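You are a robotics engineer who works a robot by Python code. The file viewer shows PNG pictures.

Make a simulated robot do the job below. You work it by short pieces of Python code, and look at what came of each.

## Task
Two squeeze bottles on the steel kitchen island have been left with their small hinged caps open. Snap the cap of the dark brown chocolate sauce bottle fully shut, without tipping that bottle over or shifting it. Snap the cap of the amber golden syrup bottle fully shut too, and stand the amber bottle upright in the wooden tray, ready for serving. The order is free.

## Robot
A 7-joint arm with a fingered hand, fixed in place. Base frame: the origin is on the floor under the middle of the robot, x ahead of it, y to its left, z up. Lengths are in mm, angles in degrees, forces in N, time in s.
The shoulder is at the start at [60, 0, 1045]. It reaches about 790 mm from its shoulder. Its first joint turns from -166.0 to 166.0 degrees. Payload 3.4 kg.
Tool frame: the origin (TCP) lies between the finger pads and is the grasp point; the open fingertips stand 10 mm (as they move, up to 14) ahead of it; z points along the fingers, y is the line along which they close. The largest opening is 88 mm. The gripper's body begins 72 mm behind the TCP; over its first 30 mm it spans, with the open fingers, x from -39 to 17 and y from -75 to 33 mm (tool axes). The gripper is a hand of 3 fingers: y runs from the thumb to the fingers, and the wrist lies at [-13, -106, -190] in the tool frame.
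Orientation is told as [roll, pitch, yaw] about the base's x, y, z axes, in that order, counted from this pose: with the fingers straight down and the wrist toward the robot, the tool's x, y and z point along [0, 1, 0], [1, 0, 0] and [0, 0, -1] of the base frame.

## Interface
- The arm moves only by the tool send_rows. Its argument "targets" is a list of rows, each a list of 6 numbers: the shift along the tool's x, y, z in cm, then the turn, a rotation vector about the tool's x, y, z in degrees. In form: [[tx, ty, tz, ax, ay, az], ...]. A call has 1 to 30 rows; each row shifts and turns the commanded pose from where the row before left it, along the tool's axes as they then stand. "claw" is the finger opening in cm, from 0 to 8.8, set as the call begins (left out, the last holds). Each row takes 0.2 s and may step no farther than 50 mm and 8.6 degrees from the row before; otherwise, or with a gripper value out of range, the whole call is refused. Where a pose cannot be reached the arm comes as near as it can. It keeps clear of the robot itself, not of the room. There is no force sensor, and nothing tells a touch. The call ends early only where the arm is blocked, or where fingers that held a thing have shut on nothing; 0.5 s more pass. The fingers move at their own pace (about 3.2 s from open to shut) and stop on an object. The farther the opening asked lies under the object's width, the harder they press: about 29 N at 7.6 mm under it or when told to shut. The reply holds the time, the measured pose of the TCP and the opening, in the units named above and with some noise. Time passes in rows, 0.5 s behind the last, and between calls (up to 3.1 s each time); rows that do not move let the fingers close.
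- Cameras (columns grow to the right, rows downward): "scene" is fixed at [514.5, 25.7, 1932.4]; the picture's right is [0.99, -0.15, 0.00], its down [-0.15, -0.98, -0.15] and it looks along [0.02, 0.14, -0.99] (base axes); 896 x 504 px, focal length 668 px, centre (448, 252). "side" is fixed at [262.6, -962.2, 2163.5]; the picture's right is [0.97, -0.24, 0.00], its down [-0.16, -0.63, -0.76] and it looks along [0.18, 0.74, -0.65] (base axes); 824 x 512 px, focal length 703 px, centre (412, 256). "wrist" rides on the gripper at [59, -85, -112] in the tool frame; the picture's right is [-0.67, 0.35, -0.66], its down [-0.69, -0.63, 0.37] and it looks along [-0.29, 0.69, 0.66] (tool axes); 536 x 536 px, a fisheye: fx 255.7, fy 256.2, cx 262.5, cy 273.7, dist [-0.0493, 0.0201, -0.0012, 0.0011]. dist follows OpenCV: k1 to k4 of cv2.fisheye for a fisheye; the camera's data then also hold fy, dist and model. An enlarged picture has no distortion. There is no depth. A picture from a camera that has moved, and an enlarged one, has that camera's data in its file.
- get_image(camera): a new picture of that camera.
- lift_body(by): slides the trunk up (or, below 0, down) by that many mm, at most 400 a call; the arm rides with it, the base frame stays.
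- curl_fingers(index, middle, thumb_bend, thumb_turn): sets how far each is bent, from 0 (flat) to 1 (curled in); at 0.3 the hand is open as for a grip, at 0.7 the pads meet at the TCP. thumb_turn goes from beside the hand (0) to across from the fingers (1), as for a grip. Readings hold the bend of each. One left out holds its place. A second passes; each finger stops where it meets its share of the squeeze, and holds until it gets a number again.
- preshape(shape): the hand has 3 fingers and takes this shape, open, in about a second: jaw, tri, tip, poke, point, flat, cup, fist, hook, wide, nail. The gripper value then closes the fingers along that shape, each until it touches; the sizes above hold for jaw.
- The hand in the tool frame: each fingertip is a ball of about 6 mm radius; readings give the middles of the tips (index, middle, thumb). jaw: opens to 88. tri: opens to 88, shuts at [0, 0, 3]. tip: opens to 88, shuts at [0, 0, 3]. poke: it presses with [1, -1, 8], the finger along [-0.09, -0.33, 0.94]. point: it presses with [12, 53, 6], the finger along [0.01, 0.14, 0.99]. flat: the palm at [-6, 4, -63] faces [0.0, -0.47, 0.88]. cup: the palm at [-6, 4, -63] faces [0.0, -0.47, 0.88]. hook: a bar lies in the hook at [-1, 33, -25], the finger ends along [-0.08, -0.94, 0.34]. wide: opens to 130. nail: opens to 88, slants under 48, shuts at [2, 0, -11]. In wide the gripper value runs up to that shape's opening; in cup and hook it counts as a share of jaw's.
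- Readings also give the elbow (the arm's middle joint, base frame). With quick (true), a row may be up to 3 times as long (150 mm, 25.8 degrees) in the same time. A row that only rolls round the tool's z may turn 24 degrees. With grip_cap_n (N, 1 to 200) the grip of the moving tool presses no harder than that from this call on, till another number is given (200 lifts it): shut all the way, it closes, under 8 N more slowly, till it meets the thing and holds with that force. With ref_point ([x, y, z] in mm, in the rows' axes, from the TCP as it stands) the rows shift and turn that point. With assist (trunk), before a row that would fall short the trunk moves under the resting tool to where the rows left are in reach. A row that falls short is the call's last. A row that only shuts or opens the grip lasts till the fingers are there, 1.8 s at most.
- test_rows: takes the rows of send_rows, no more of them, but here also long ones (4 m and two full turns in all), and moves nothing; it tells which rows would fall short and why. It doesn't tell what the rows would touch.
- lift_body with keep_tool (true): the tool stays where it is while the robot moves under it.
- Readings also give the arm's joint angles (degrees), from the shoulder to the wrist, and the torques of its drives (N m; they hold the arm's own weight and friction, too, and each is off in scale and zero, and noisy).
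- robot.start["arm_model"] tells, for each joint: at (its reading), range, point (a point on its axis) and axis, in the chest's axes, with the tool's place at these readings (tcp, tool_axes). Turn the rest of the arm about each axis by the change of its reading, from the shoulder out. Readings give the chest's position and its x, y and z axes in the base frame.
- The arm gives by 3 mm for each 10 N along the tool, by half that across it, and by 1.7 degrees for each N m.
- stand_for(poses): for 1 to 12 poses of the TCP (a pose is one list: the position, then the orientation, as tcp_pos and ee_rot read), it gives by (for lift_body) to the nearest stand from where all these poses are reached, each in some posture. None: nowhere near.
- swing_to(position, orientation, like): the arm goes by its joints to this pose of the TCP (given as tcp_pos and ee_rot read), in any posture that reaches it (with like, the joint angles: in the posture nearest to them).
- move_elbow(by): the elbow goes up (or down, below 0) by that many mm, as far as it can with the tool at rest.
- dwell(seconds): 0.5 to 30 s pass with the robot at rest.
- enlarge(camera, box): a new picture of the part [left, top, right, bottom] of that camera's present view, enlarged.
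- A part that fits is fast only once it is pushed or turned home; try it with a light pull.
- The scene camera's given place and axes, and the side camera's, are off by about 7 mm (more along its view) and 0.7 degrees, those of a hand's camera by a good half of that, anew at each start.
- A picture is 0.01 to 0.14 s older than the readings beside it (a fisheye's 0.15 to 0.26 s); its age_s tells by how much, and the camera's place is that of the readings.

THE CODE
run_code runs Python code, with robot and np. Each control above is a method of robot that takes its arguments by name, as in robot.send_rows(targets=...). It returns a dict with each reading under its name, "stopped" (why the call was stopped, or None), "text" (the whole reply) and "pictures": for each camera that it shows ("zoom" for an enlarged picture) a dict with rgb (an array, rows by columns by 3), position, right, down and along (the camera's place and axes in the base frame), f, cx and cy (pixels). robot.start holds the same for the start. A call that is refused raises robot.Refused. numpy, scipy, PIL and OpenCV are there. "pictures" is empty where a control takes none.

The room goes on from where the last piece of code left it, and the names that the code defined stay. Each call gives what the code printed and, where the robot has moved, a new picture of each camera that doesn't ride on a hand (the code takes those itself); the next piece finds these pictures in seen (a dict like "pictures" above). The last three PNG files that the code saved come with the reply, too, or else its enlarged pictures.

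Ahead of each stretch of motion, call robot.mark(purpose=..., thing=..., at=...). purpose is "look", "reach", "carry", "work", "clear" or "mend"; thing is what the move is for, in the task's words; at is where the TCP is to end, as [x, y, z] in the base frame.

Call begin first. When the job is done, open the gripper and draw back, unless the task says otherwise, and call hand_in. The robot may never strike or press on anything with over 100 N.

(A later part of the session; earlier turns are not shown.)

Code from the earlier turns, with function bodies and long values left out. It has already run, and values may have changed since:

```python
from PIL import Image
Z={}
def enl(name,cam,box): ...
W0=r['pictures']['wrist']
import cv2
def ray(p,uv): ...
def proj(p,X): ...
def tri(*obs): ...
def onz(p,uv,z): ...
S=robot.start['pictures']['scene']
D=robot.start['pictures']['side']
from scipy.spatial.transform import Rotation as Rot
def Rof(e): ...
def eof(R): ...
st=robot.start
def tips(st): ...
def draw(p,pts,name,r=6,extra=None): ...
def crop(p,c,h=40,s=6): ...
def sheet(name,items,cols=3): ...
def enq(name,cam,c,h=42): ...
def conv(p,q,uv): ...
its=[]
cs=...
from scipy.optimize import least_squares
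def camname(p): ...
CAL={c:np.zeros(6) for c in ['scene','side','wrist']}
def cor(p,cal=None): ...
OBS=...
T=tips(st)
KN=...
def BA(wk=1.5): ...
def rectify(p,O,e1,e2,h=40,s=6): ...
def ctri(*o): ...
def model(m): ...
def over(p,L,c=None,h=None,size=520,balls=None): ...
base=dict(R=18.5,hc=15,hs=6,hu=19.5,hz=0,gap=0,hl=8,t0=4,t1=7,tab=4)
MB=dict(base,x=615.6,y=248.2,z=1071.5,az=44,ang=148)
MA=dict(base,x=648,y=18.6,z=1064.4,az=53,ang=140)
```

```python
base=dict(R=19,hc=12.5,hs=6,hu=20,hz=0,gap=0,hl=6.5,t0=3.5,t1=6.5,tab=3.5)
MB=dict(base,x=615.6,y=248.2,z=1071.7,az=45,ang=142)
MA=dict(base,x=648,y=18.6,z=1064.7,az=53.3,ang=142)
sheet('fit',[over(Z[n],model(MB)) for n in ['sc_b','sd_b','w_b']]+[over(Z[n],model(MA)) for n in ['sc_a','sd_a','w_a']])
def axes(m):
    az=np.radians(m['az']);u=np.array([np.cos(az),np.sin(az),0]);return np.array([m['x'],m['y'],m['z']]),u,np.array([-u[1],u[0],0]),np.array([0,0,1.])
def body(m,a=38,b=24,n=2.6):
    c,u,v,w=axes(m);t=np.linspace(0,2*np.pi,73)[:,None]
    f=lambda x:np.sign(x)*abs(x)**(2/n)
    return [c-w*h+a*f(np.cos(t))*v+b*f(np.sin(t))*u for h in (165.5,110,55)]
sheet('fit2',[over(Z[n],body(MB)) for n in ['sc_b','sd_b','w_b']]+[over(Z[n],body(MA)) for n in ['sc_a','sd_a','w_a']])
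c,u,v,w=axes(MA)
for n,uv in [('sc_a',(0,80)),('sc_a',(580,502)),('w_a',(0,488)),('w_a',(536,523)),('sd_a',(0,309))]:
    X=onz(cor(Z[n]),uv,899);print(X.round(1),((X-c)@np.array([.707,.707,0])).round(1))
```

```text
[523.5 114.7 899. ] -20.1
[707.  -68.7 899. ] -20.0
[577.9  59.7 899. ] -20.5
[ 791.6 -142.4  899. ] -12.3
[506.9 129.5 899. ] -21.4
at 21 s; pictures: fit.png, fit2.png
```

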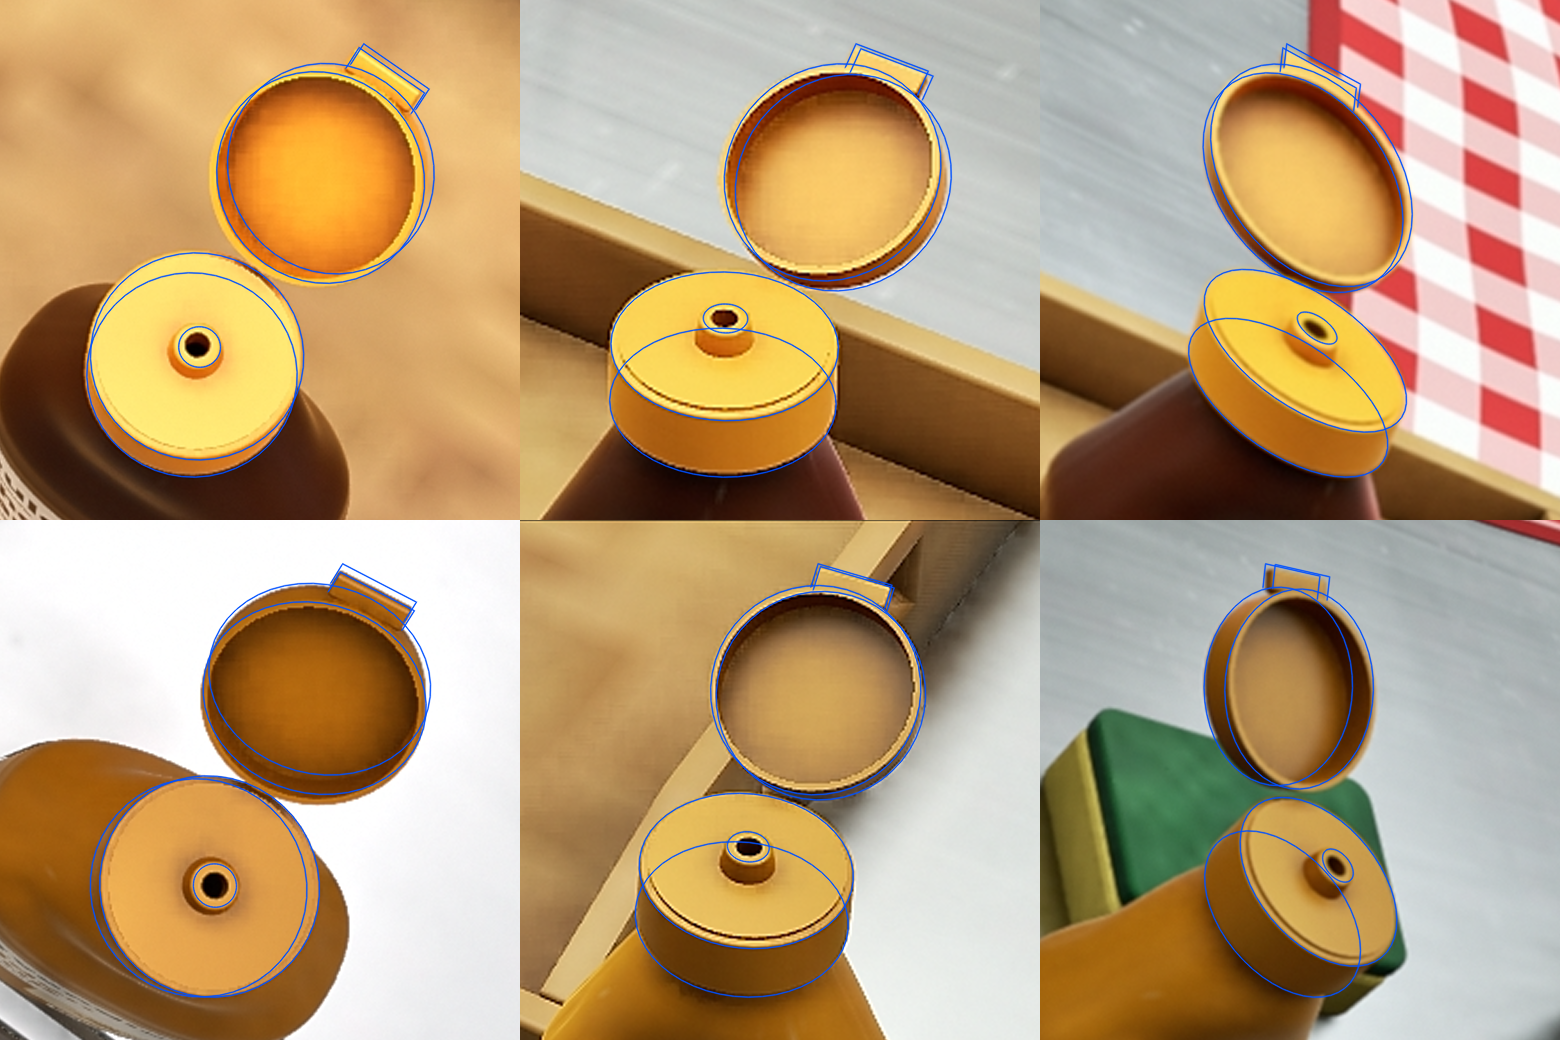

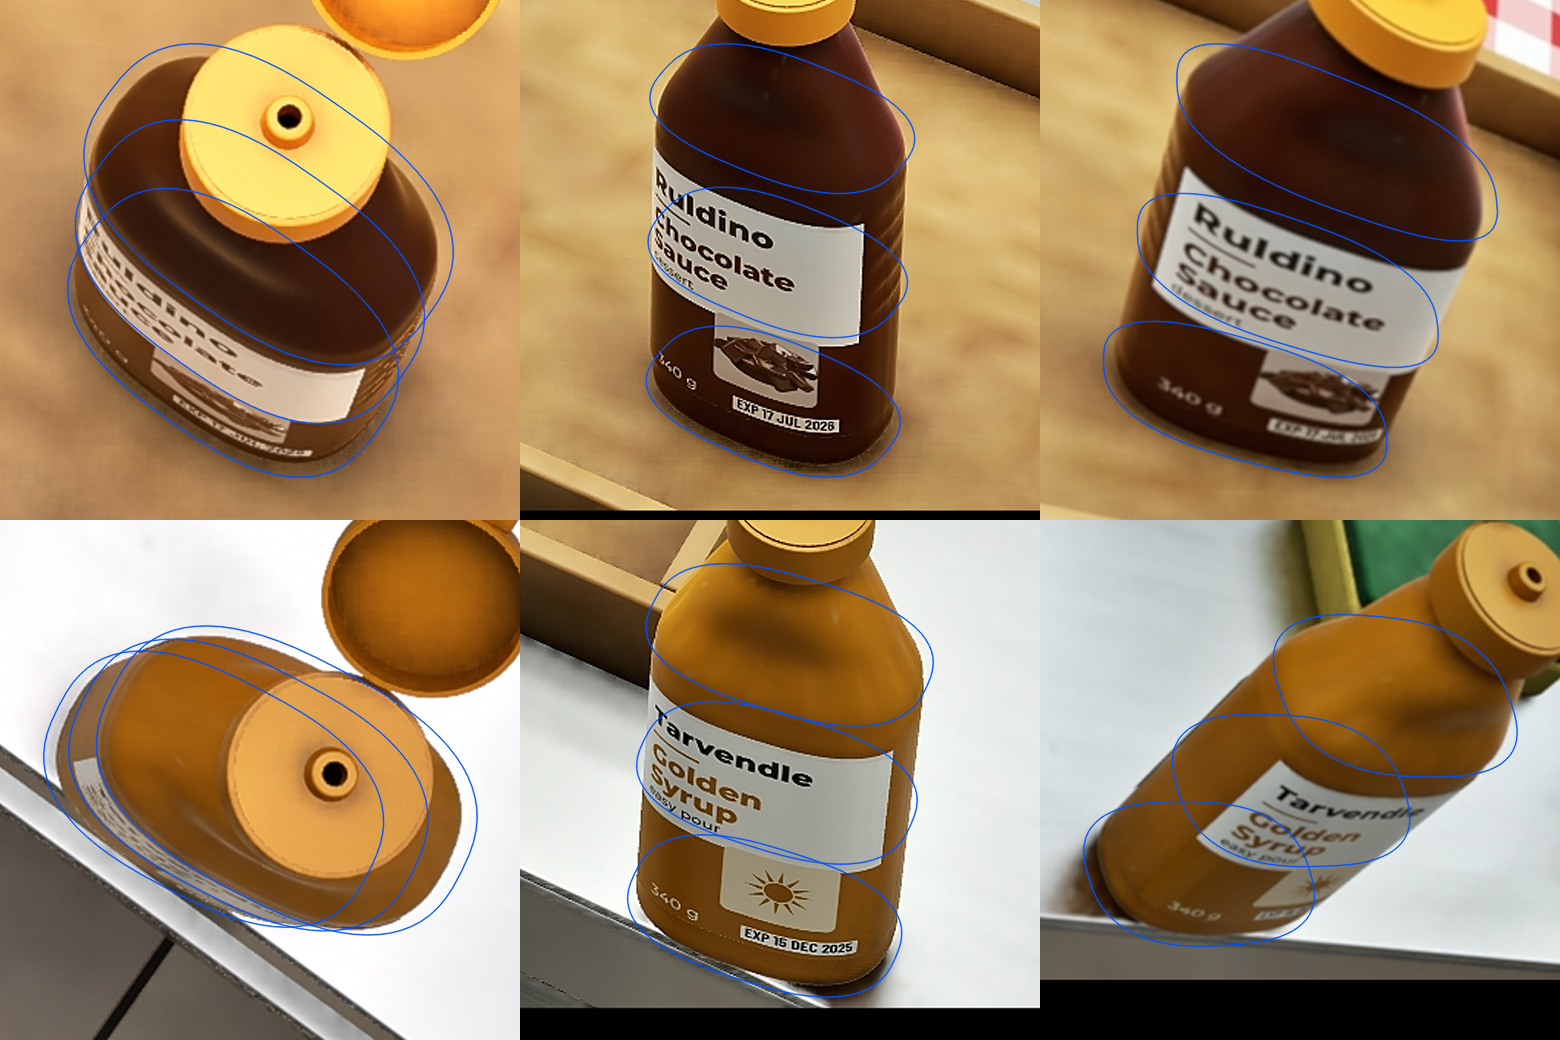

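```python
def onplane(p,uv,O,n):
    o,d=ray(cor(p),uv);return o+d*((O-o)@n)/(d@n)
R=Rof(st['ee_rot']);O=np.array(st['tcp_pos'])
for nm,uv,x in [('mMCP',(474,192),-13),('mPIP',(565,276),-18),('mDIP',(574,334),-16),('mtip',(557,355),-9),('iPIP',(498,260),0),('iDIP',(534,305),-1),('itip',(542,322),5.5),('tIP',(249,351),-6),('ttip',(231,386),.5),('tMCP',(263,262),0)]:
    print(nm,((onplane(Z['sd_h'],uv,O+R[:,0]*x,R[:,0])-O)@R).round(1))
PL=np.array([535,331.])
def U(a): return np.array([np.cos(np.radians(a)),np.sin(np.radians(a)),0])
poses=[[648,18.6,1066,0,0,-22],[648,18.6,1130,0,0,-22],[556,189,1130,0,0,-15],[535,331,1130,0,0,-5],[535,331,1073,0,0,-5],
 list(np.r_[PL,1076]+12*U(70))+[0,0,70],list(np.r_[PL,1120]+12*U(70))+[0,0,70],
 list(np.array([615.6,248.2,1076])+16*U(45))+[0,0,45],list(np.array([615.6,248.2,1120])+16*U(45))+[0,0,45]]
for p in poses:
    Rr=Rof(p[3:]);wv=np.array(p[:3])+Rr@[-13,-106,-190]
    print(np.round(p),round(np.linalg.norm(wv-[60,0,1045])),round(np.linalg.norm(wv-[60,0,1117])),robot.stand_for(poses=[[float(a) for a in p]])['text'])
print(robot.stand_for(poses=[[float(a) for a in p] for p in poses]))
```

```text
mMCP [-13.  28. -73.]
mPIP [-18.   53.  -38.2]
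mDIP [-16.   55.  -11.8]
mtip [-9.  50.4  2.6]
iPIP [ -0.   35.3 -32.5]
iDIP [ -1.   45.3 -12.5]
itip [ 5.5 48.4  1.4]
tIP [ -6.  -43.1 -17.3]
ttip [  0.5 -49.6   2.2]
tMCP [ -0.  -35.4 -46.9]
[ 648.   19. 1066.    0.    0.  -22.] 531 506 by: 0.0
[ 648.   19. 1130.    0.    0.  -22.] 559 528 by: None
[ 556  189 1130    0    0  -15] 519 485 by: 0.0
[ 535  331 1130    0    0   -5] 564 533 by: None
[ 535  331 1073    0    0   -5] 539 514 by: 0.0
[ 539.  342. 1076.    0.    0.   70.] 559 535 by: None
[ 539.  342. 1120.    0.    0.   70.] 578 549 by: None
[ 627.  260. 1076.    0.    0.   45.] 575 551 by: None
[ 627.  260. 1120.    0.    0.   45.] 593 565 by: None
{'stopped': None, 'text': 'by: None', 'by': None, 'pictures': {}}
at 25 s; pictures: scene, side
```

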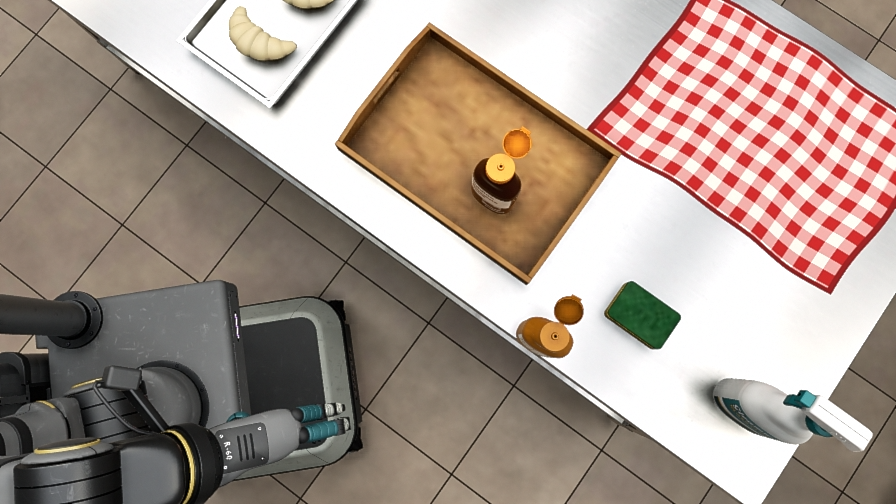

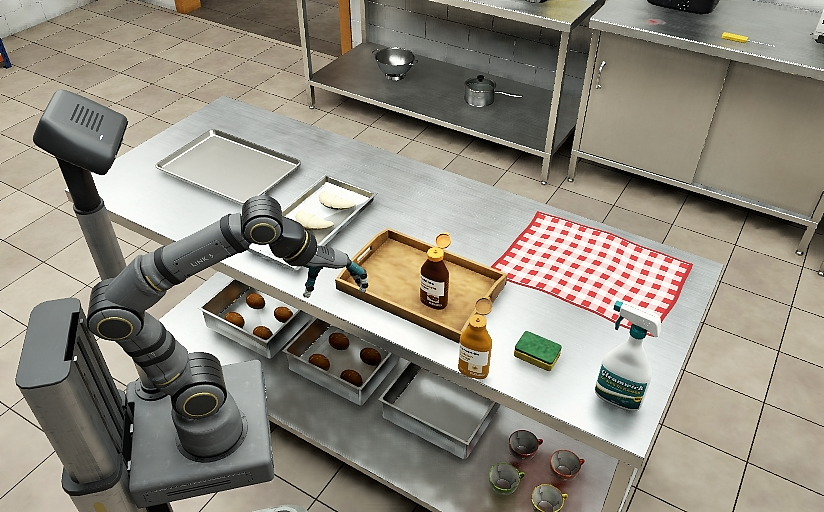

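```python
AM=robot.start['arm_model']
PT=np.array(AM['point']);AX=np.array(AM['axis']);AX/=np.linalg.norm(AX,axis=1)[:,None];Q0=np.array(AM['at']);RG=np.array(AM['range'])
def fk(q,allp=False):
    Rr=np.eye(3);t=np.zeros(3);pts=[];axs=[]
    for i in range(7):
        pts.append(Rr@PT[i]+t);axs.append(Rr@AX[i])
        Ri=Rot.from_rotvec(AX[i]*np.radians(q[i]-Q0[i])).as_matrix()
        t=t+Rr@(PT[i]-Ri@PT[i]);Rr=Rr@Ri
    p=Rr@np.array(AM['tcp'])+t;Rt=Rr@np.array(AM['tool_axes']).T
    return (p,Rt,np.array(pts),np.array(axs)) if allp else (p,Rt)
for e in [2,10,20,30,40,50,60,70,91.8]:
    q=Q0.copy();q[3]=e;_,_,pts,_=fk(q,True);print(e,np.linalg.norm(pts[5]-pts[1]).round(1))
CMD=[np.array(st['tcp_pos'],float),Rof([0,0,0])]
def mkrows(poses,start=None):
    p,R=start or CMD;rows=[]
    for q,Q in poses:
        rows.append([float(a) for a in np.r_[R.T@(np.array(q)-p)/10,Rot.from_matrix(R.T@Q).as_rotvec(degrees=True)]]);p,R=np.array(q,float),Q
    return rows
for p in poses:
    print(np.round(p),robot.test_rows(targets=mkrows([(p[:3],Rof(p[3:]))]))['text'])
```

```text
2 572.1
10 574.8
20 574.3
30 569.4
40 560.2
50 546.9
60 529.3
70 507.9
91.8 448.0
[ 648.   19. 1066.    0.    0.  -22.] every row is in reach
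fingertips at the last pose, as now bent (base frame): [[697.0, 4.0, 1064.0], [693.0, -9.0, 1063.0], [604.0, 37.0, 1065.0]]
[ 648.   19. 1130.    0.    0.  -22.] every row is in reach
fingertips at the last pose, as now bent (base frame): [[697.0, 4.0, 1128.0], [693.0, -9.0, 1127.0], [604.0, 37.0, 1129.0]]
[ 556  189 1130    0    0  -15] every row is in reach
fingertips at the last pose, as now bent (base frame): [[607.0, 181.0, 1128.0], [604.0, 167.0, 1127.0], [510.0, 201.0, 1129.0]]
[ 535  331 1130    0    0   -5] every row is in reach
fingertips at the last pose, as now bent (base frame): [[586.0, 331.0, 1128.0], [586.0, 317.0, 1127.0], [487.0, 335.0, 1129.0]]
[ 535  331 1073    0    0   -5] every row is in reach
fingertips at the last pose, as now bent (base frame): [[586.0, 331.0, 1071.0], [586.0, 317.0, 1070.0], [487.0, 335.0, 1072.0]]
[ 539.  342. 1076.    0.    0.   70.] every row is in reach
fingertips at the last pose, as now bent (base frame): [[553.0, 389.0, 1074.0], [567.0, 386.0, 1073.0], [524.0, 295.0, 1075.0]]
[ 539.  342. 1120.    0.    0.   70.] would fall short: row 1 (row 1: the arm is stretched; short by 5.0 mm and 1.0 degrees; the last pose is in reach with the trunk moved by 50.0 mm; with assist the robot looks for a place from which the rows are in reach)
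fingertips at the last pose, as now bent (base frame): [[553.0, 389.0, 1118.0], [567.0, 386.0, 1117.0], [524.0, 295.0, 1119.0]]
[ 627.  260. 1076.    0.    0.   45.] every row is in reach
fingertips at the last pose, as now bent (base frame): [[660.0, 297.0, 1074.0], [671.0, 288.0, 1073.0], [594.0, 224.0, 1075.0]]
[ 627.  260. 1120.    0.    0.   45.] would fall short: row 1 (row 1: the arm is stretched; short by 27.0 mm and 3.0 degrees; the last pose is in reach with the trunk moved by 50.0 mm; with assist the robot looks for a place from which the rows are in reach)
fingertips at the last pose, as now bent (base frame): [[660.0, 297.0, 1118.0], [671.0, 288.0, 1117.0], [594.0, 224.0, 1119.0]]
at 29 s; pictures: scene, side
```

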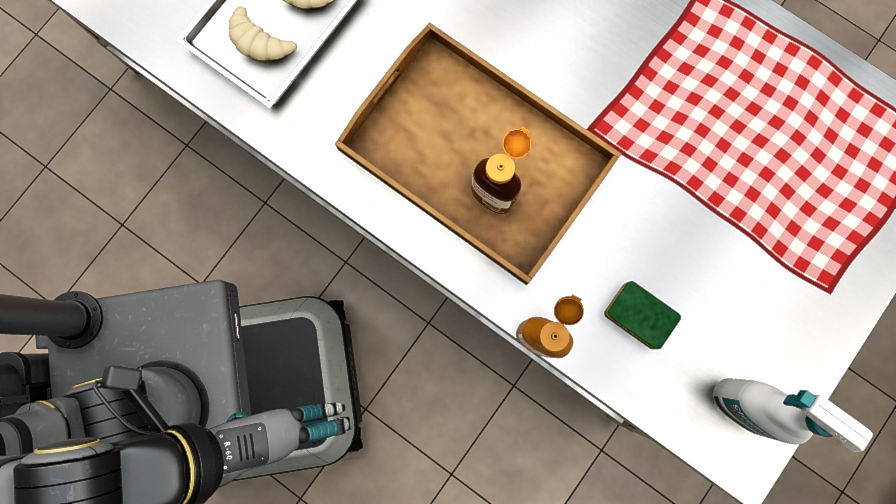

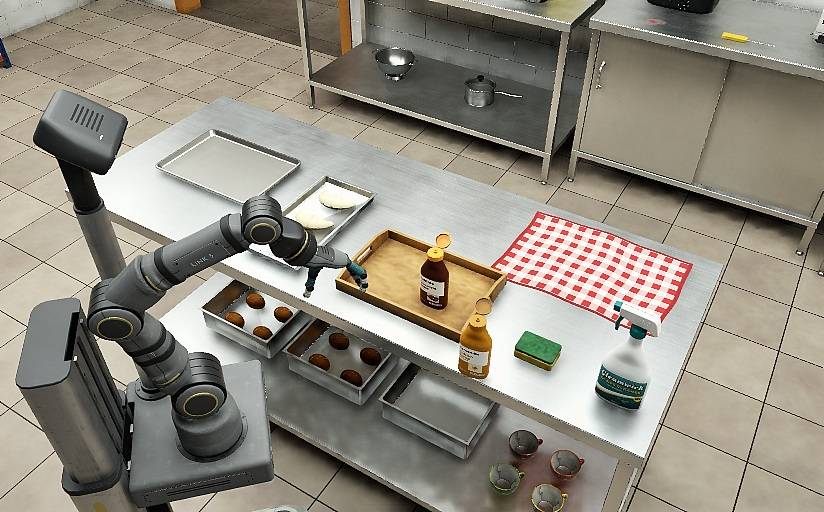

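```python
from scipy.spatial.transform import Slerp
from scipy.special import comb
from scipy.interpolate import CubicSpline
def bez(P,n=200):
    P=np.array(P,float);k=len(P)-1;t=np.linspace(0,1,n)[:,None]
    return sum(comb(k,i)*t**i*(1-t)**(k-i)*P[i] for i in range(k+1))
def timed(path,Ra,Rb,n,ramp=0.3,rspan=(0,1)):
    path=np.array(path,float);s=np.r_[0,np.cumsum(np.linalg.norm(np.diff(path,axis=0),axis=1))];s/=s[-1]
    t=(np.arange(n)+.5)/n;v=np.minimum(1,np.minimum(t,1-t)/ramp) if ramp else np.ones(n);f=np.cumsum(v)/v.sum()
    sl=Slerp([0,1],Rot.from_matrix([Ra,Rb]))
    return [(np.array([np.interp(a,s,path[:,j]) for j in range(3)]),sl(float(np.clip((a-rspan[0])/(rspan[1]-rspan[0]),0,1))).as_matrix()) for a in f]
LOG=[]
def go(poses,**k):
    global st
    r=robot.send_rows(targets=mkrows(poses),**k);st=r
    CMD[0],CMD[1]=np.array(poses[-1][0],float),poses[-1][1]
    LOG.append((CMD[0].copy(),CMD[1].copy(),{a:b for a,b in r.items() if a!='pictures'}))
    print(r['text']);print('stopped',r['stopped'],'cmd',CMD[0].round(1),eof(CMD[1]).round(1),'err',(np.array(r['tcp_pos'])-CMD[0]).round(1))
    return r
RG_=Rof([0,0,-25])
cA=axes(MA)[0]
pre=np.r_[cA[:2],1098]+RG_[:,0]*1.0
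robot.mark(purpose='reach',thing='amber golden syrup bottle',at=[float(pre[0]),float(pre[1]),1065.])
r=robot.lift_body(by=70,keep_tool=True);print(r['text'])
CMD[0]=np.array(r['tcp_pos'],float)
ps=timed(bez([CMD[0],np.r_[pre[:2]-[10,1],1195],pre]),CMD[1],RG_,13)
print(robot.test_rows(targets=mkrows(ps))['text'])
r=go(ps,claw=5.8)
```

```text
t: 30.5
tcp_pos: [345.0, -21.9, 1262.8]
ee_rot: [-0.2, -0.1, 0.0]
opening: 87.8
shape: jaw
bend: [0.3, 0.3, 0.3, 0.97]
fingertips: [[5.5, 48.6, 1.6], [-9.1, 50.5, 3.0], [0.5, -50.3, 2.1]]
joint angles: [-6.0, -33.3, -9.1, 109.9, -3.3, 65.9, -3.0]
joint torques: [-0.28, -0.7, 1.1, -5.39, 0.05, -0.46, -0.04]
elbow: [-51.8, -17.8, 1348.6]
trunk travel left (down, up): [-588.0, 2.0]
chest position: [-1.2, 0.8, 1112.8]
chest axes: [[1.0, 0.0, 0.0009], [0.0, 1.0, -0.0004], [-0.0009, 0.0004, 1.0]]
every row is in reach
fingertips at the last pose, as now bent (base frame): [[697.0, 2.0, 1096.0], [692.0, -11.0, 1095.0], [606.0, 40.0, 1097.0]]
t: 34.3
tcp_pos: [651.3, 19.1, 1100.4]
ee_rot: [0.0, 0.2, -25.1]
opening: 60.3
shape: jaw
bend: [0.44, 0.44, 0.42, 0.99]
fingertips: [[4.5, 35.5, 4.4], [-9.2, 35.4, 2.6], [-0.2, -35.5, 2.7]]
joint angles: [-9.1, 36.2, -5.4, 62.7, -19.2, 50.3, 38.9]
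joint torques: [0.03, -13.55, 0.06, -5.19, -0.16, -0.47, -0.13]
elbow: [238.9, 25.5, 1302.8]
joints allow a turn about the tool's z of: [40.0, -80.0]
trunk travel left (down, up): [-588.0, 2.0]
chest position: [0.2, 1.1, 1112.4]
chest axes: [[1.0, 0.0, 0.0], [0.0, 1.0, -0.0006], [0.0, 0.0006, 1.0]]
stopped None cmd [ 648.4   19.5 1098. ] [  0.   0. -25.] err [ 2.9 -0.4  2.4]
at 34 s; pictures: scene, side
```

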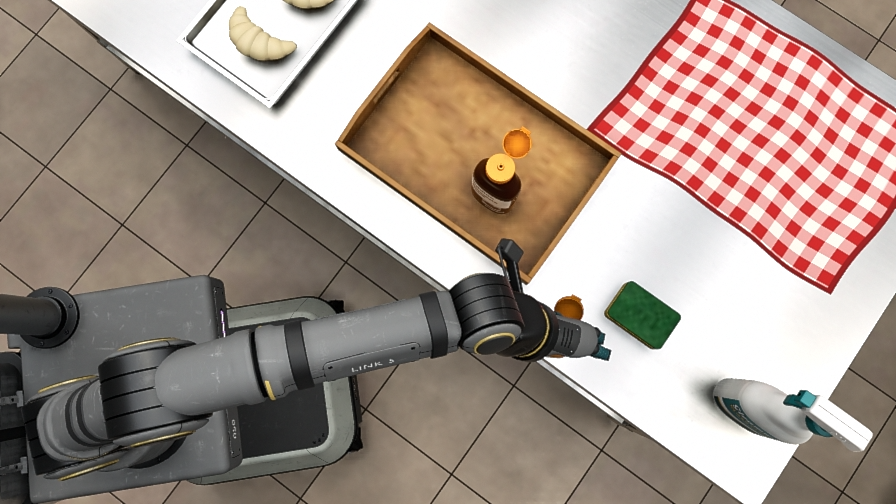

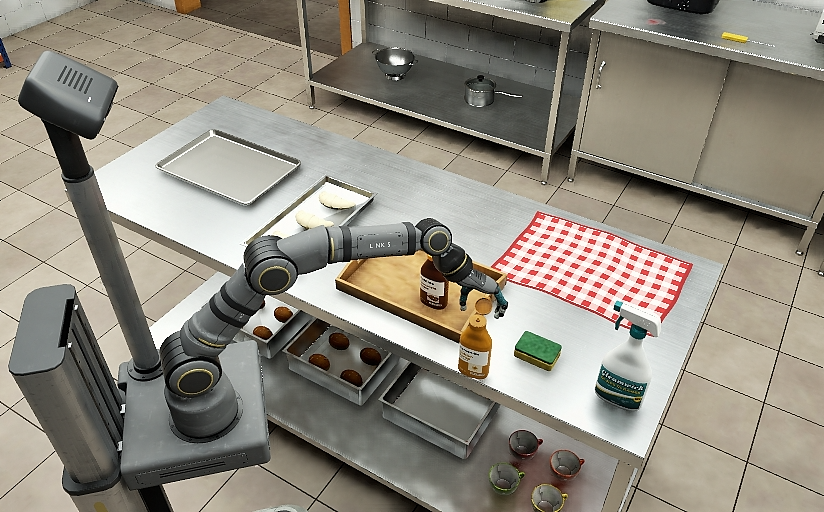

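```python
def look(tag,X,hw=75):
    global st,W
    r=robot.get_image(camera='wrist');W=r['pictures']['wrist']
    if 'tcp_pos' in r: st=r
    Z['W'+tag]=W
    enq('w_'+tag,'wrist',proj(cor(W),X)[0],hw);enq('sd_'+tag,'side',proj(cor(D),X)[0]);enq('sc_'+tag,'scene',proj(cor(S),X)[0])
    return r
r=look('1',cA+[5,10,15],95);print(r['text'])
sheet('v',[over(Z['w_1'],model(MA),c=(268,268),h=268,size=700,balls=tips(st)),over(Z['sd_1'],model(MA),c=(412,256),h=200,size=700,balls=tips(st))],2)
print(fk(st['joint angles'])[0]+st['chest position'])
```

```text
taken
[ 652.555   17.997 1098.521]
at 38 s; pictures: v.png
```

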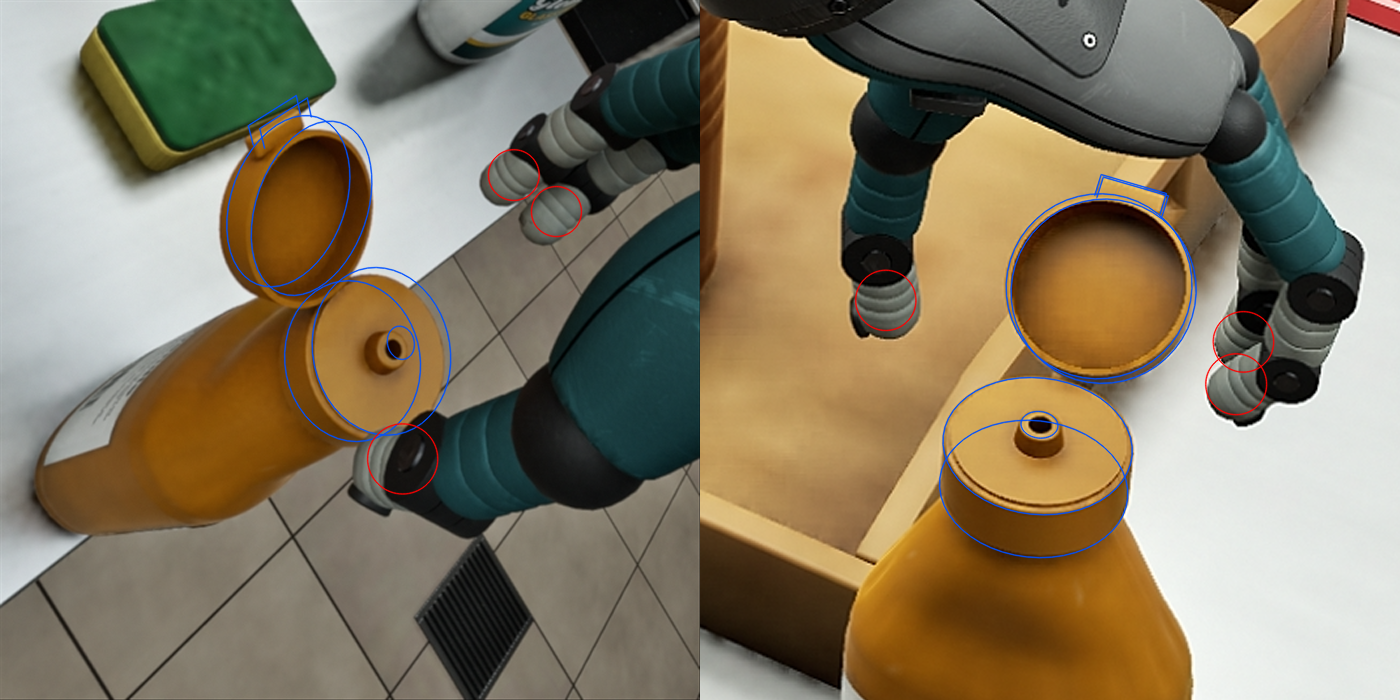

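```python
p0=robot.start['pictures']['wrist'];Rs=Rof(robot.start['ee_rot'])
CAMT=Rs.T@(p0['position']-np.array(robot.start['tcp_pos']));CAMR=Rs.T@np.c_[p0['right'],p0['down'],p0['along']]
def tcp_from(p):
    Rr=np.c_[p['right'],p['down'],p['along']]@CAMR.T;return p['position']-Rr@CAMT,Rr
def now(n=4):
    L=[tcp_from(robot.get_image(camera='wrist')['pictures']['wrist']) for i in range(n)]
    return np.mean([a for a,b in L],0),Rot.from_matrix([b for a,b in L]).mean().as_matrix()
for p in [Z['W1'],Z['w_1']]: a,b=tcp_from(p);print(a,eof(b))
a,b=now();print(a,eof(b))
def dark(p,uv,h=10,thr=45):
    x,y=int(uv[0]),int(uv[1]);g=p['rgb'][y-h:y+h+1,x-h:x+h+1].astype(float).max(2)
    m=g<(g.min()+np.median(g))/2;yy,xx=np.nonzero(m);return (x-h+xx.mean(),y-h+yy.mean())
uv=dark(Z['w_1'],(302,267),14);print(uv)
OBS['as'].append(('w_1',uv))
T1=a+np.array(st['fingertips'])@b.T
sheet('v',[crop(Z['w_1'],(302,267),50,5),crop(Z['sd_1'],proj(cor(Z['sd_1']),T1[2])[0],50,5),crop(Z['sd_1'],proj(cor(Z['sd_1']),T1[1])[0],50,5)]);print(proj(cor(Z['sd_1']),T1))
P=BA()
```

```text
[ 649.675   19.418 1097.694] [  0.034   0.257 -24.905]
[ 649.659   19.418 1097.682] [  0.032   0.264 -24.904]
[ 649.671   19.418 1097.713] [  0.033   0.26  -24.904]
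(np.float64(300.49655172413793), np.float64(267.0))
[[516.873 256.47 ]
 [512.801 280.737]
 [312.725 233.108]]
cost 6.3776387118745435 {'scene': array([-0.615,  2.723,  1.095, -0.073, -0.297,  0.037]), 'side': array([ 0.26 ,  2.415,  2.512, -0.516, -0.232, -0.323]), 'wrist': array([-2.496, -3.007, -3.178,  0.123, -0.213, -0.095])}
bs [ 614.6  248.5 1077.2] [1.3 1.3 1.7] [0.5 0.1 0.4]
as [ 647.2   19.5 1069.8] [0.9 1.  1.4] [0.2 0.  0.3 0.4]
t0 [557.6 537.7 933.2] [1.9 2.3 2.3] [0.2 0.  0.2]
t1 [818.4 277.7 933.1] [2.  1.7 2.3] [0.2 0.1 0.1]
t2 [643.3 101.9 933.3] [1.4 1.2 2.2] [0.1 0.1]
t3 [382.5 361.9 933.4] [1.3 1.9 2.2] [0.1 0.2 0.2]
t3b [382.5 361.8 898.5] [1.3 2.  2.5] [0.1 0.1]
sd_h [ 0.5 -0.1 -0.1]
sd_h [-0.4  0.3  0.2]
sd_h [-0.5  0.1  0.1]
sc_h [ 0.7  0.2 -0.1]
w_h [ 0.4 -0.5  0.4]
w_h [0.2 0.1 0.2]
w_h [-0.4 -0.3 -0.3]
at 42 s; pictures: v.png
```

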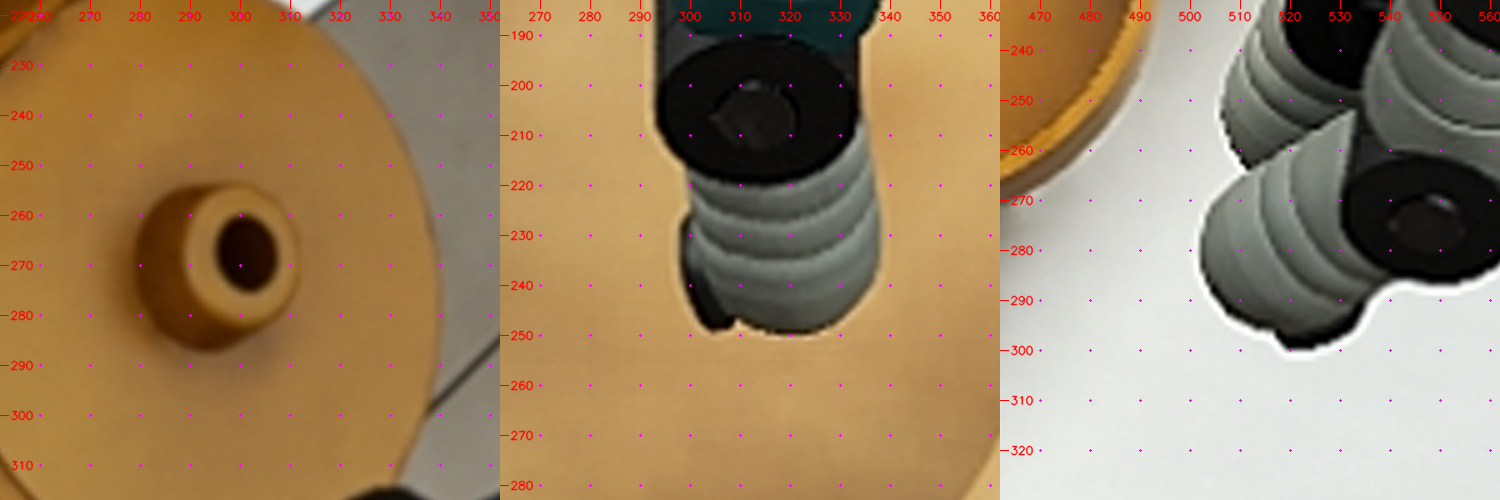

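```python
KN+=[(T1[2],'sd_1',(319,231)),(T1[1],'sd_1',(520,279))]
P=BA(0.8)
for M,k in [(MA,'as'),(MB,'bs')]: M.update(x=P[k][0],y=P[k][1],z=P[k][2]-5.7)
sheet('v',[over(Z['w_1'],model(MA),c=(268,268),h=220,size=700,balls=T1),over(Z['sd_1'],model(MA),c=(412,256),h=200,size=700,balls=T1)],2)
```

```text
cost 8.965361688025268 {'scene': array([-0.349,  2.682,  1.709, -0.092, -0.357,  0.05 ]), 'side': array([ 1.398,  2.563,  4.474, -0.528, -0.291, -0.252]), 'wrist': array([-2.682, -3.063, -3.598,  0.059, -0.221, -0.13 ])}
bs [ 613.9  248.3 1076.9] [0.9 1.1 1.2] [0.5 0.1 0.4]
as [ 646.7   19.5 1069.4] [0.6 0.6 0.8] [0.2 0.2 0.4 0.4]
t0 [556.7 537.2 933. ] [1.3 1.9 1.7] [0.2 0.  0.2]
t1 [817.3 277.3 932.9] [1.3 1.4 1.6] [0.2 0.1 0.1]
t2 [642.4 101.8 933.1] [1.  0.9 1.6] [0.1 0.1]
t3 [381.8 361.7 933.3] [0.9 1.6 1.6] [0.1 0.2 0.2]
t3b [381.8 361.6 898.6] [1.  1.7 1.9] [0.1 0.1]
sd_h [ 0.5 -0.1 -0.1]
sd_h [-0.6  0.2  0.1]
sd_h [-0.7  0.  -0.1]
sc_h [ 0.3  0.2 -0.1]
w_h [ 0.  -0.5  0.3]
w_h [ 0.1  0.2 -0. ]
w_h [-0.6 -0.3 -0.4]
sd_1 [0.6 0.1 0.3]
sd_1 [ 0.6 -0.   0.2]
at 42 s; pictures: v.png
```

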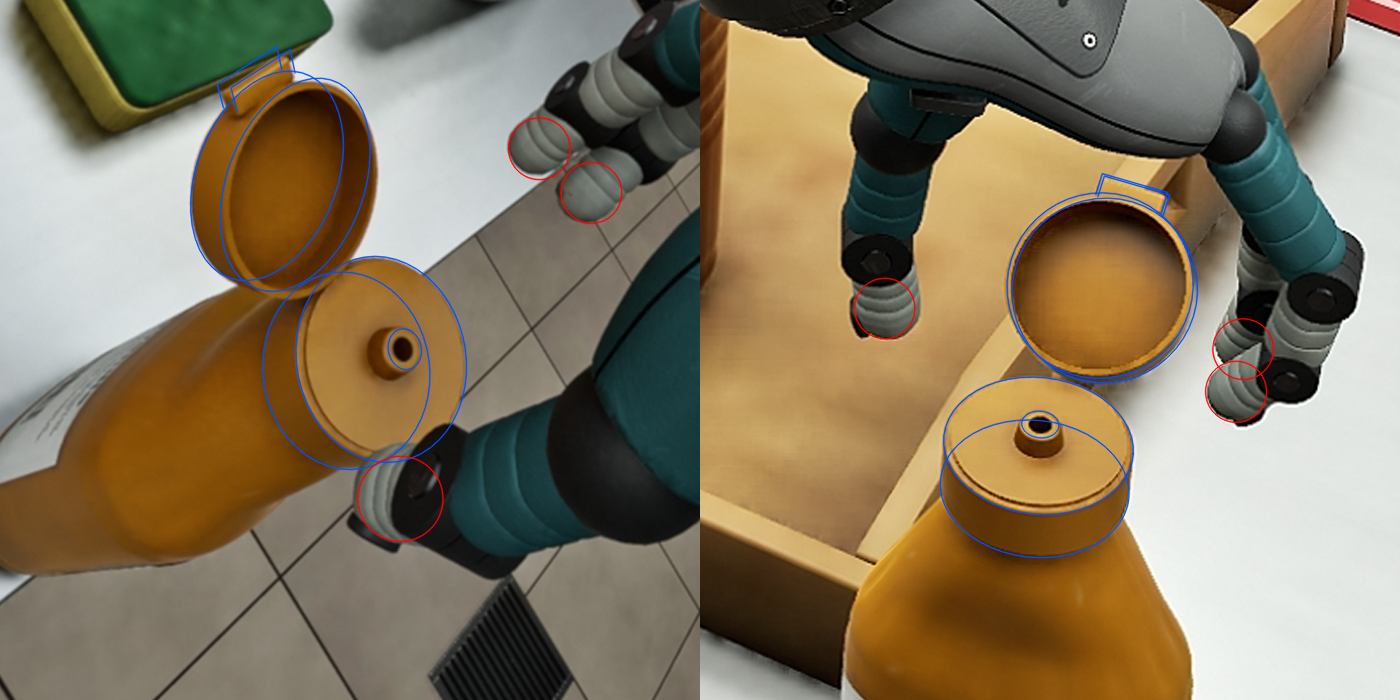

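```python
for M in (MA,MB): M.update(hu=19.3,tab=3,hl=7,t0=4,t1=7)
cA=axes(MA)[0]
G=np.r_[cA[:2],cA[2]-6.3+3]+RG_[:,0]*1.0
robot.mark(purpose='reach',thing='amber golden syrup bottle',at=[float(a) for a in G])
r=go(timed(bez([CMD[0],G-[0.8,0,0]]),CMD[1],RG_,5),claw=4.8)
a,b=now(5);print(a,eof(b),G)
look('2',cA+[5,10,5],100)
T2=a+np.array(st['fingertips'])@b.T
sheet('v',[over(Z['w_2'],model(MA),c=(268,268),h=268,size=700,balls=T2),over(Z['sd_2'],model(MA),c=(412,256),h=160,size=700,balls=T2)],2)
```

```text
t: 43.5
tcp_pos: [647.2, 19.1, 1060.8]
ee_rot: [-0.1, 0.2, -25.1]
opening: 48.9
shape: jaw
bend: [0.48, 0.48, 0.47, 1.0]
fingertips: [[4.9, 29.4, 2.1], [-8.9, 28.9, 3.1], [0.0, -30.6, 2.8]]
joint angles: [-10.3, 36.4, -6.7, 69.3, -20.6, 43.9, 42.1]
joint torques: [-0.57, -12.88, -0.27, -5.19, -0.25, -0.46, -0.06]
elbow: [241.9, 27.6, 1301.9]
joints allow a turn about the tool's z of: [40.0, -80.0]
trunk travel left (down, up): [-588.0, 2.0]
chest position: [0.2, 1.1, 1112.4]
chest axes: [[1.0, 0.0, 0.0], [0.0, 1.0, -0.0007], [0.0, 0.0007, 1.0]]
stopped None cmd [ 646.3   20.4 1060.4] [  0.   0. -25.] err [ 0.9 -1.3  0.4]
[ 647.388   20.665 1060.255] [ -0.04    0.17  -24.958] [ 647.097   20.358 1060.443]
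at 45 s; pictures: scene, side, v.png
```

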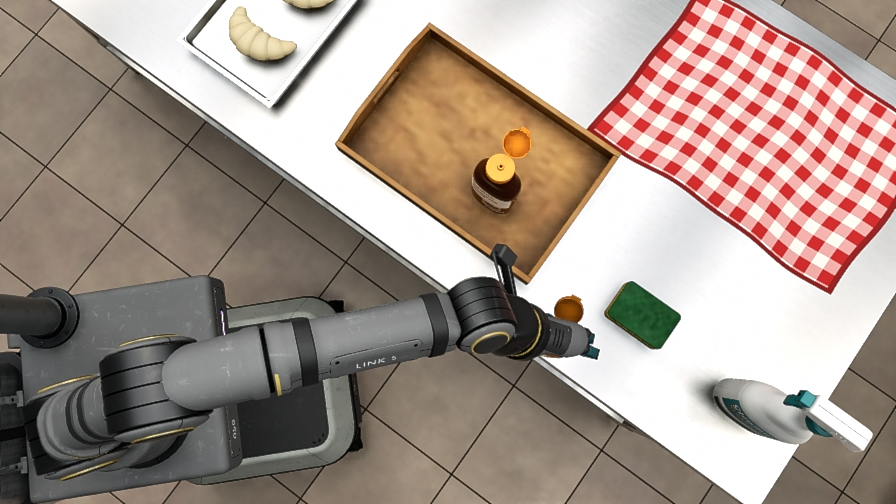

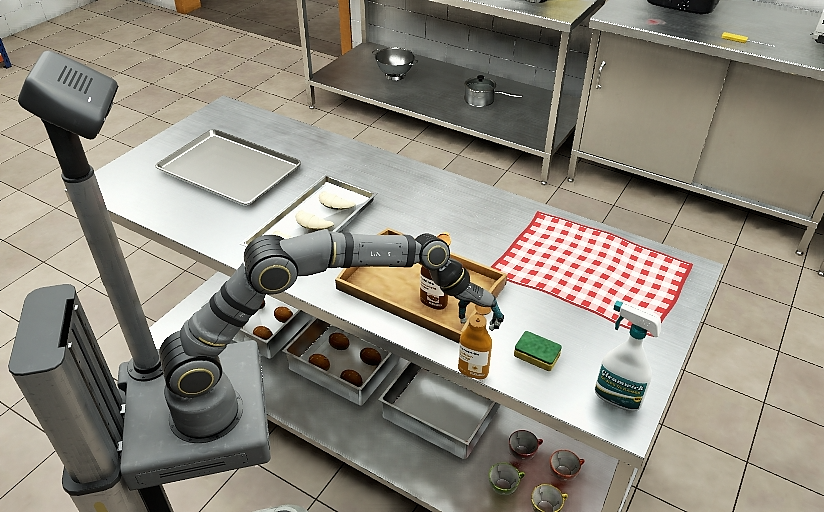

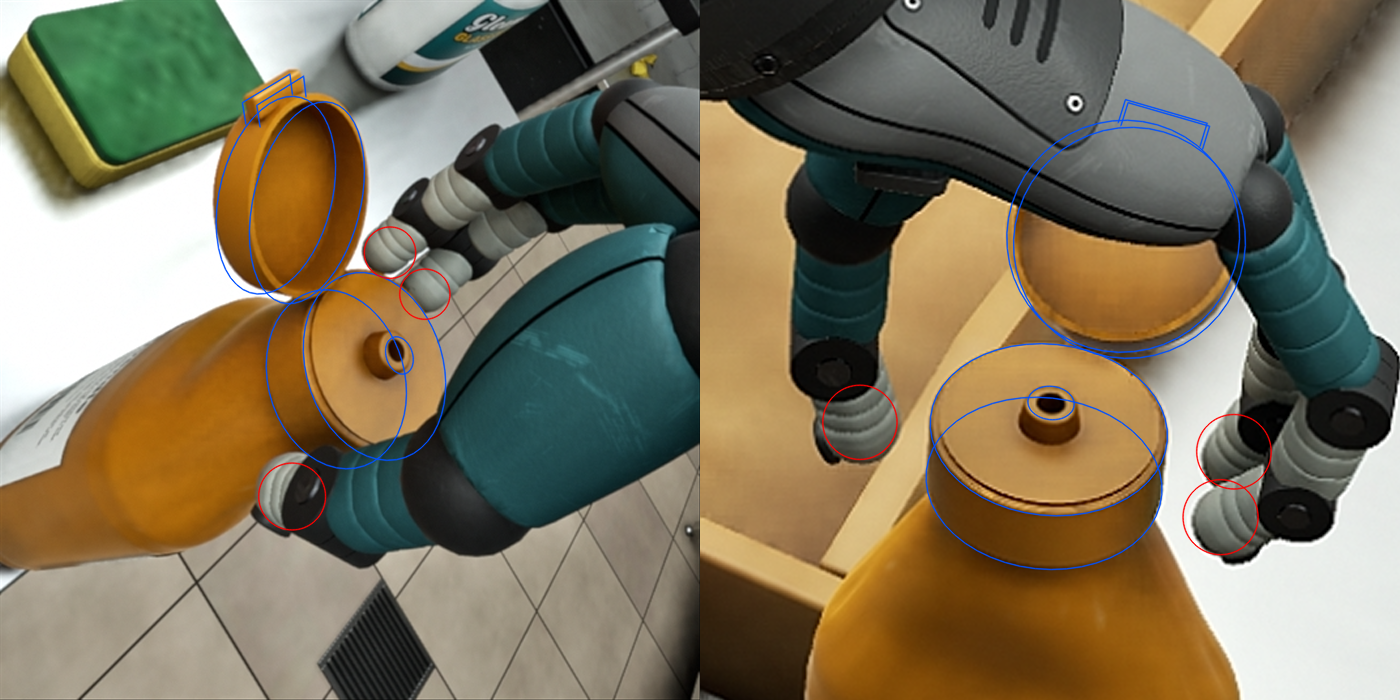

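```python
r=go([(CMD[0],CMD[1])],claw=2.5)
a,b=now(3);print(a,eof(b),G)
look('3',cA+[5,10,5],100)
T2=a+np.array(st['fingertips'])@b.T
sheet('v',[over(Z['w_3'],model(MA),c=(268,268),h=268,size=700,balls=T2),over(Z['sd_3'],model(MA),c=(412,256),h=160,size=700,balls=T2)],2)
```

```text
t: 49.4
tcp_pos: [647.2, 19.3, 1060.6]
ee_rot: [-0.1, 0.2, -25.1]
opening: 26.1
shape: jaw
bend: [0.57, 0.57, 0.55, 1.0]
fingertips: [[4.8, 20.4, 3.0], [-9.1, 20.1, 3.1], [0.5, -22.4, 1.9]]
joint angles: [-10.3, 36.4, -6.7, 69.3, -20.6, 43.9, 42.1]
joint torques: [-0.11, -13.64, -0.38, -5.72, -0.33, -0.51, -0.07]
elbow: [241.9, 27.6, 1301.9]
joints allow a turn about the tool's z of: [40.0, -80.0]
trunk travel left (down, up): [-588.0, 2.0]
chest position: [0.3, 1.2, 1112.4]
chest axes: [[1.0, 0.0, 0.0], [0.0, 1.0, -0.0007], [0.0, 0.0007, 1.0]]
stopped None cmd [ 646.3   20.4 1060.4] [  0.   0. -25.] err [ 0.9 -1.1  0.2]
[ 647.489   20.724 1060.269] [ -0.036   0.161 -24.969] [ 647.097   20.358 1060.443]
at 50 s; pictures: scene, side, v.png
```

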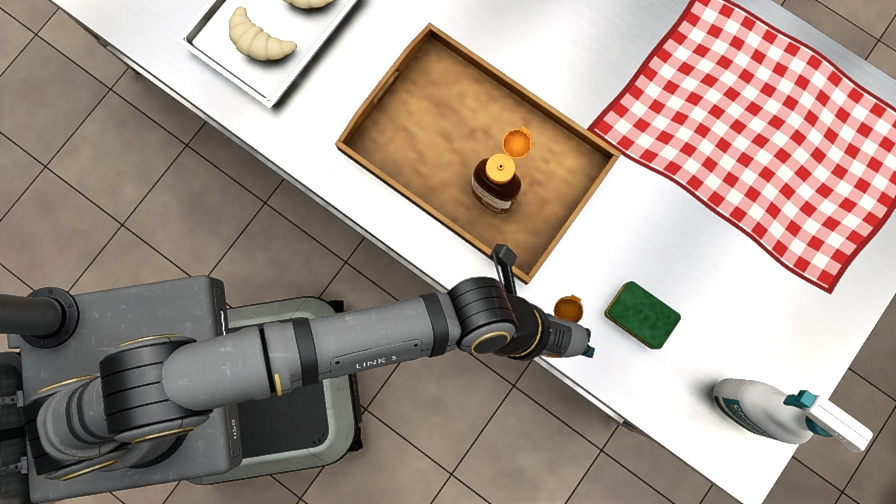

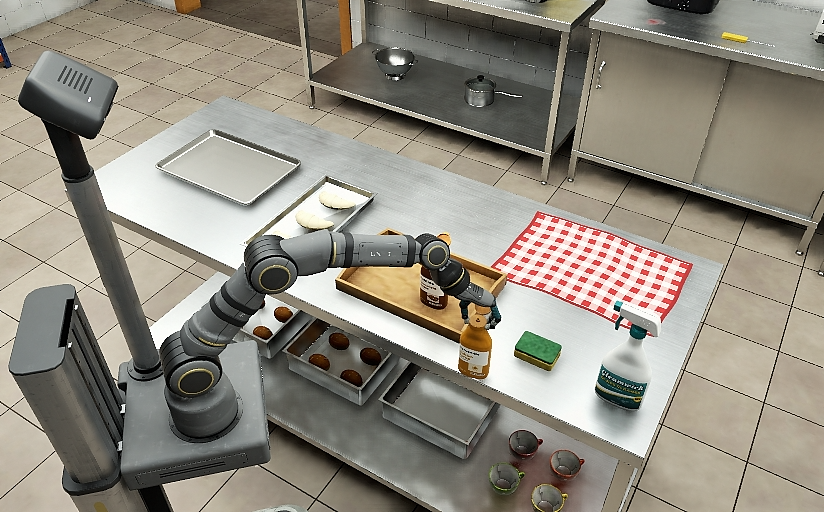

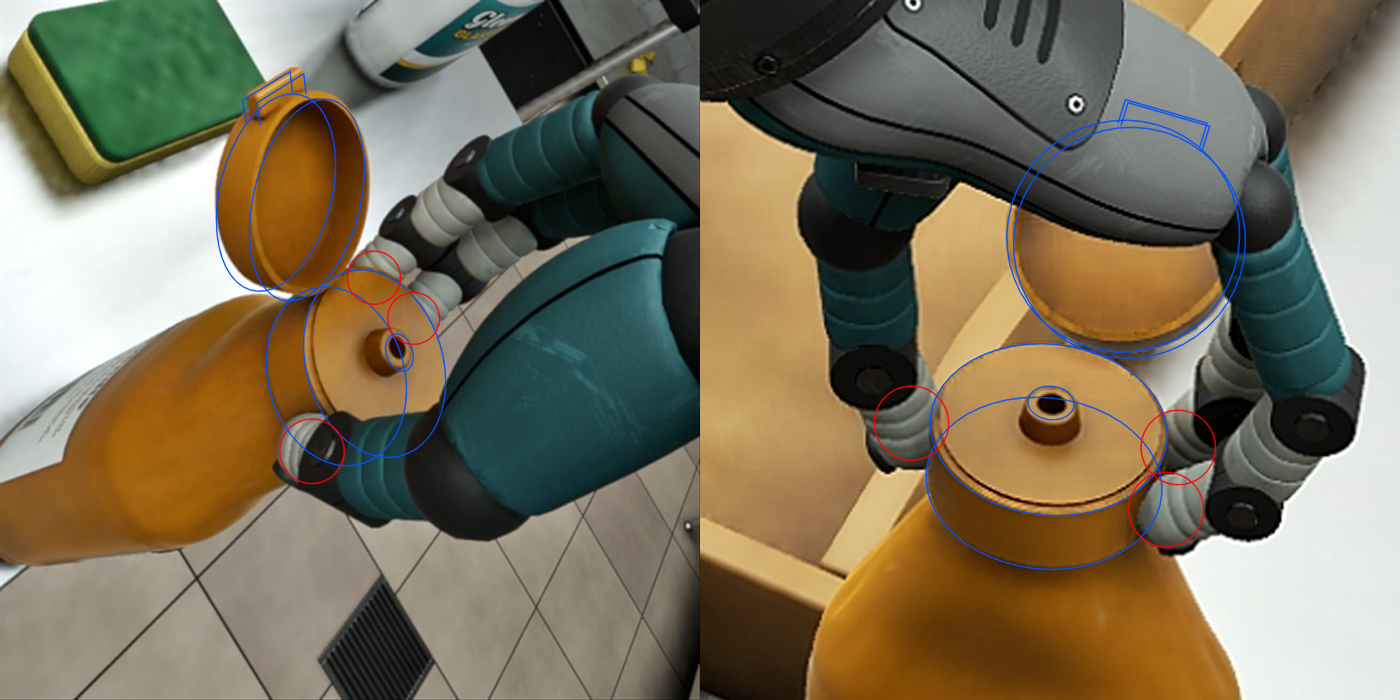

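```python
r=go([(CMD[0],CMD[1])],claw=0)
a,b=now(1);print(a,eof(b),G)
look('4',cA+[5,10,5],100)
T2=a+np.array(st['fingertips'])@b.T
sheet('v',[over(Z['w_4'],model(MA),c=(268,268),h=268,size=700,balls=T2),over(Z['sd_4'],model(MA),c=(412,256),h=160,size=700,balls=T2)],2)
```

```text
t: 54.4
tcp_pos: [647.1, 19.2, 1060.6]
ee_rot: [0.0, 0.3, -25.1]
opening: 25.8
shape: jaw
bend: [0.57, 0.59, 0.55, 0.99]
fingertips: [[0.5, 21.1, 3.2], [-11.0, 18.7, 3.0], [2.6, -22.7, 3.4]]
joint angles: [-10.2, 36.4, -6.6, 69.3, -20.5, 43.9, 42.0]
joint torques: [0.16, -12.89, 0.15, -5.88, -0.17, -0.49, -0.11]
elbow: [241.5, 25.3, 1302.2]
joints allow a turn about the tool's z of: [40.0, -80.0]
trunk travel left (down, up): [-588.0, 2.0]
chest position: [0.2, 1.1, 1112.4]
chest axes: [[1.0, 0.0, -0.0001], [0.0, 1.0, -0.0006], [0.0001, 0.0006, 1.0]]
stopped None cmd [ 646.3   20.4 1060.4] [  0.   0. -25.] err [ 0.8 -1.2  0.2]
[ 647.328   20.709 1060.149] [ -0.011   0.249 -24.92 ] [ 647.097   20.358 1060.443]
at 55 s; pictures: scene, side, v.png
```

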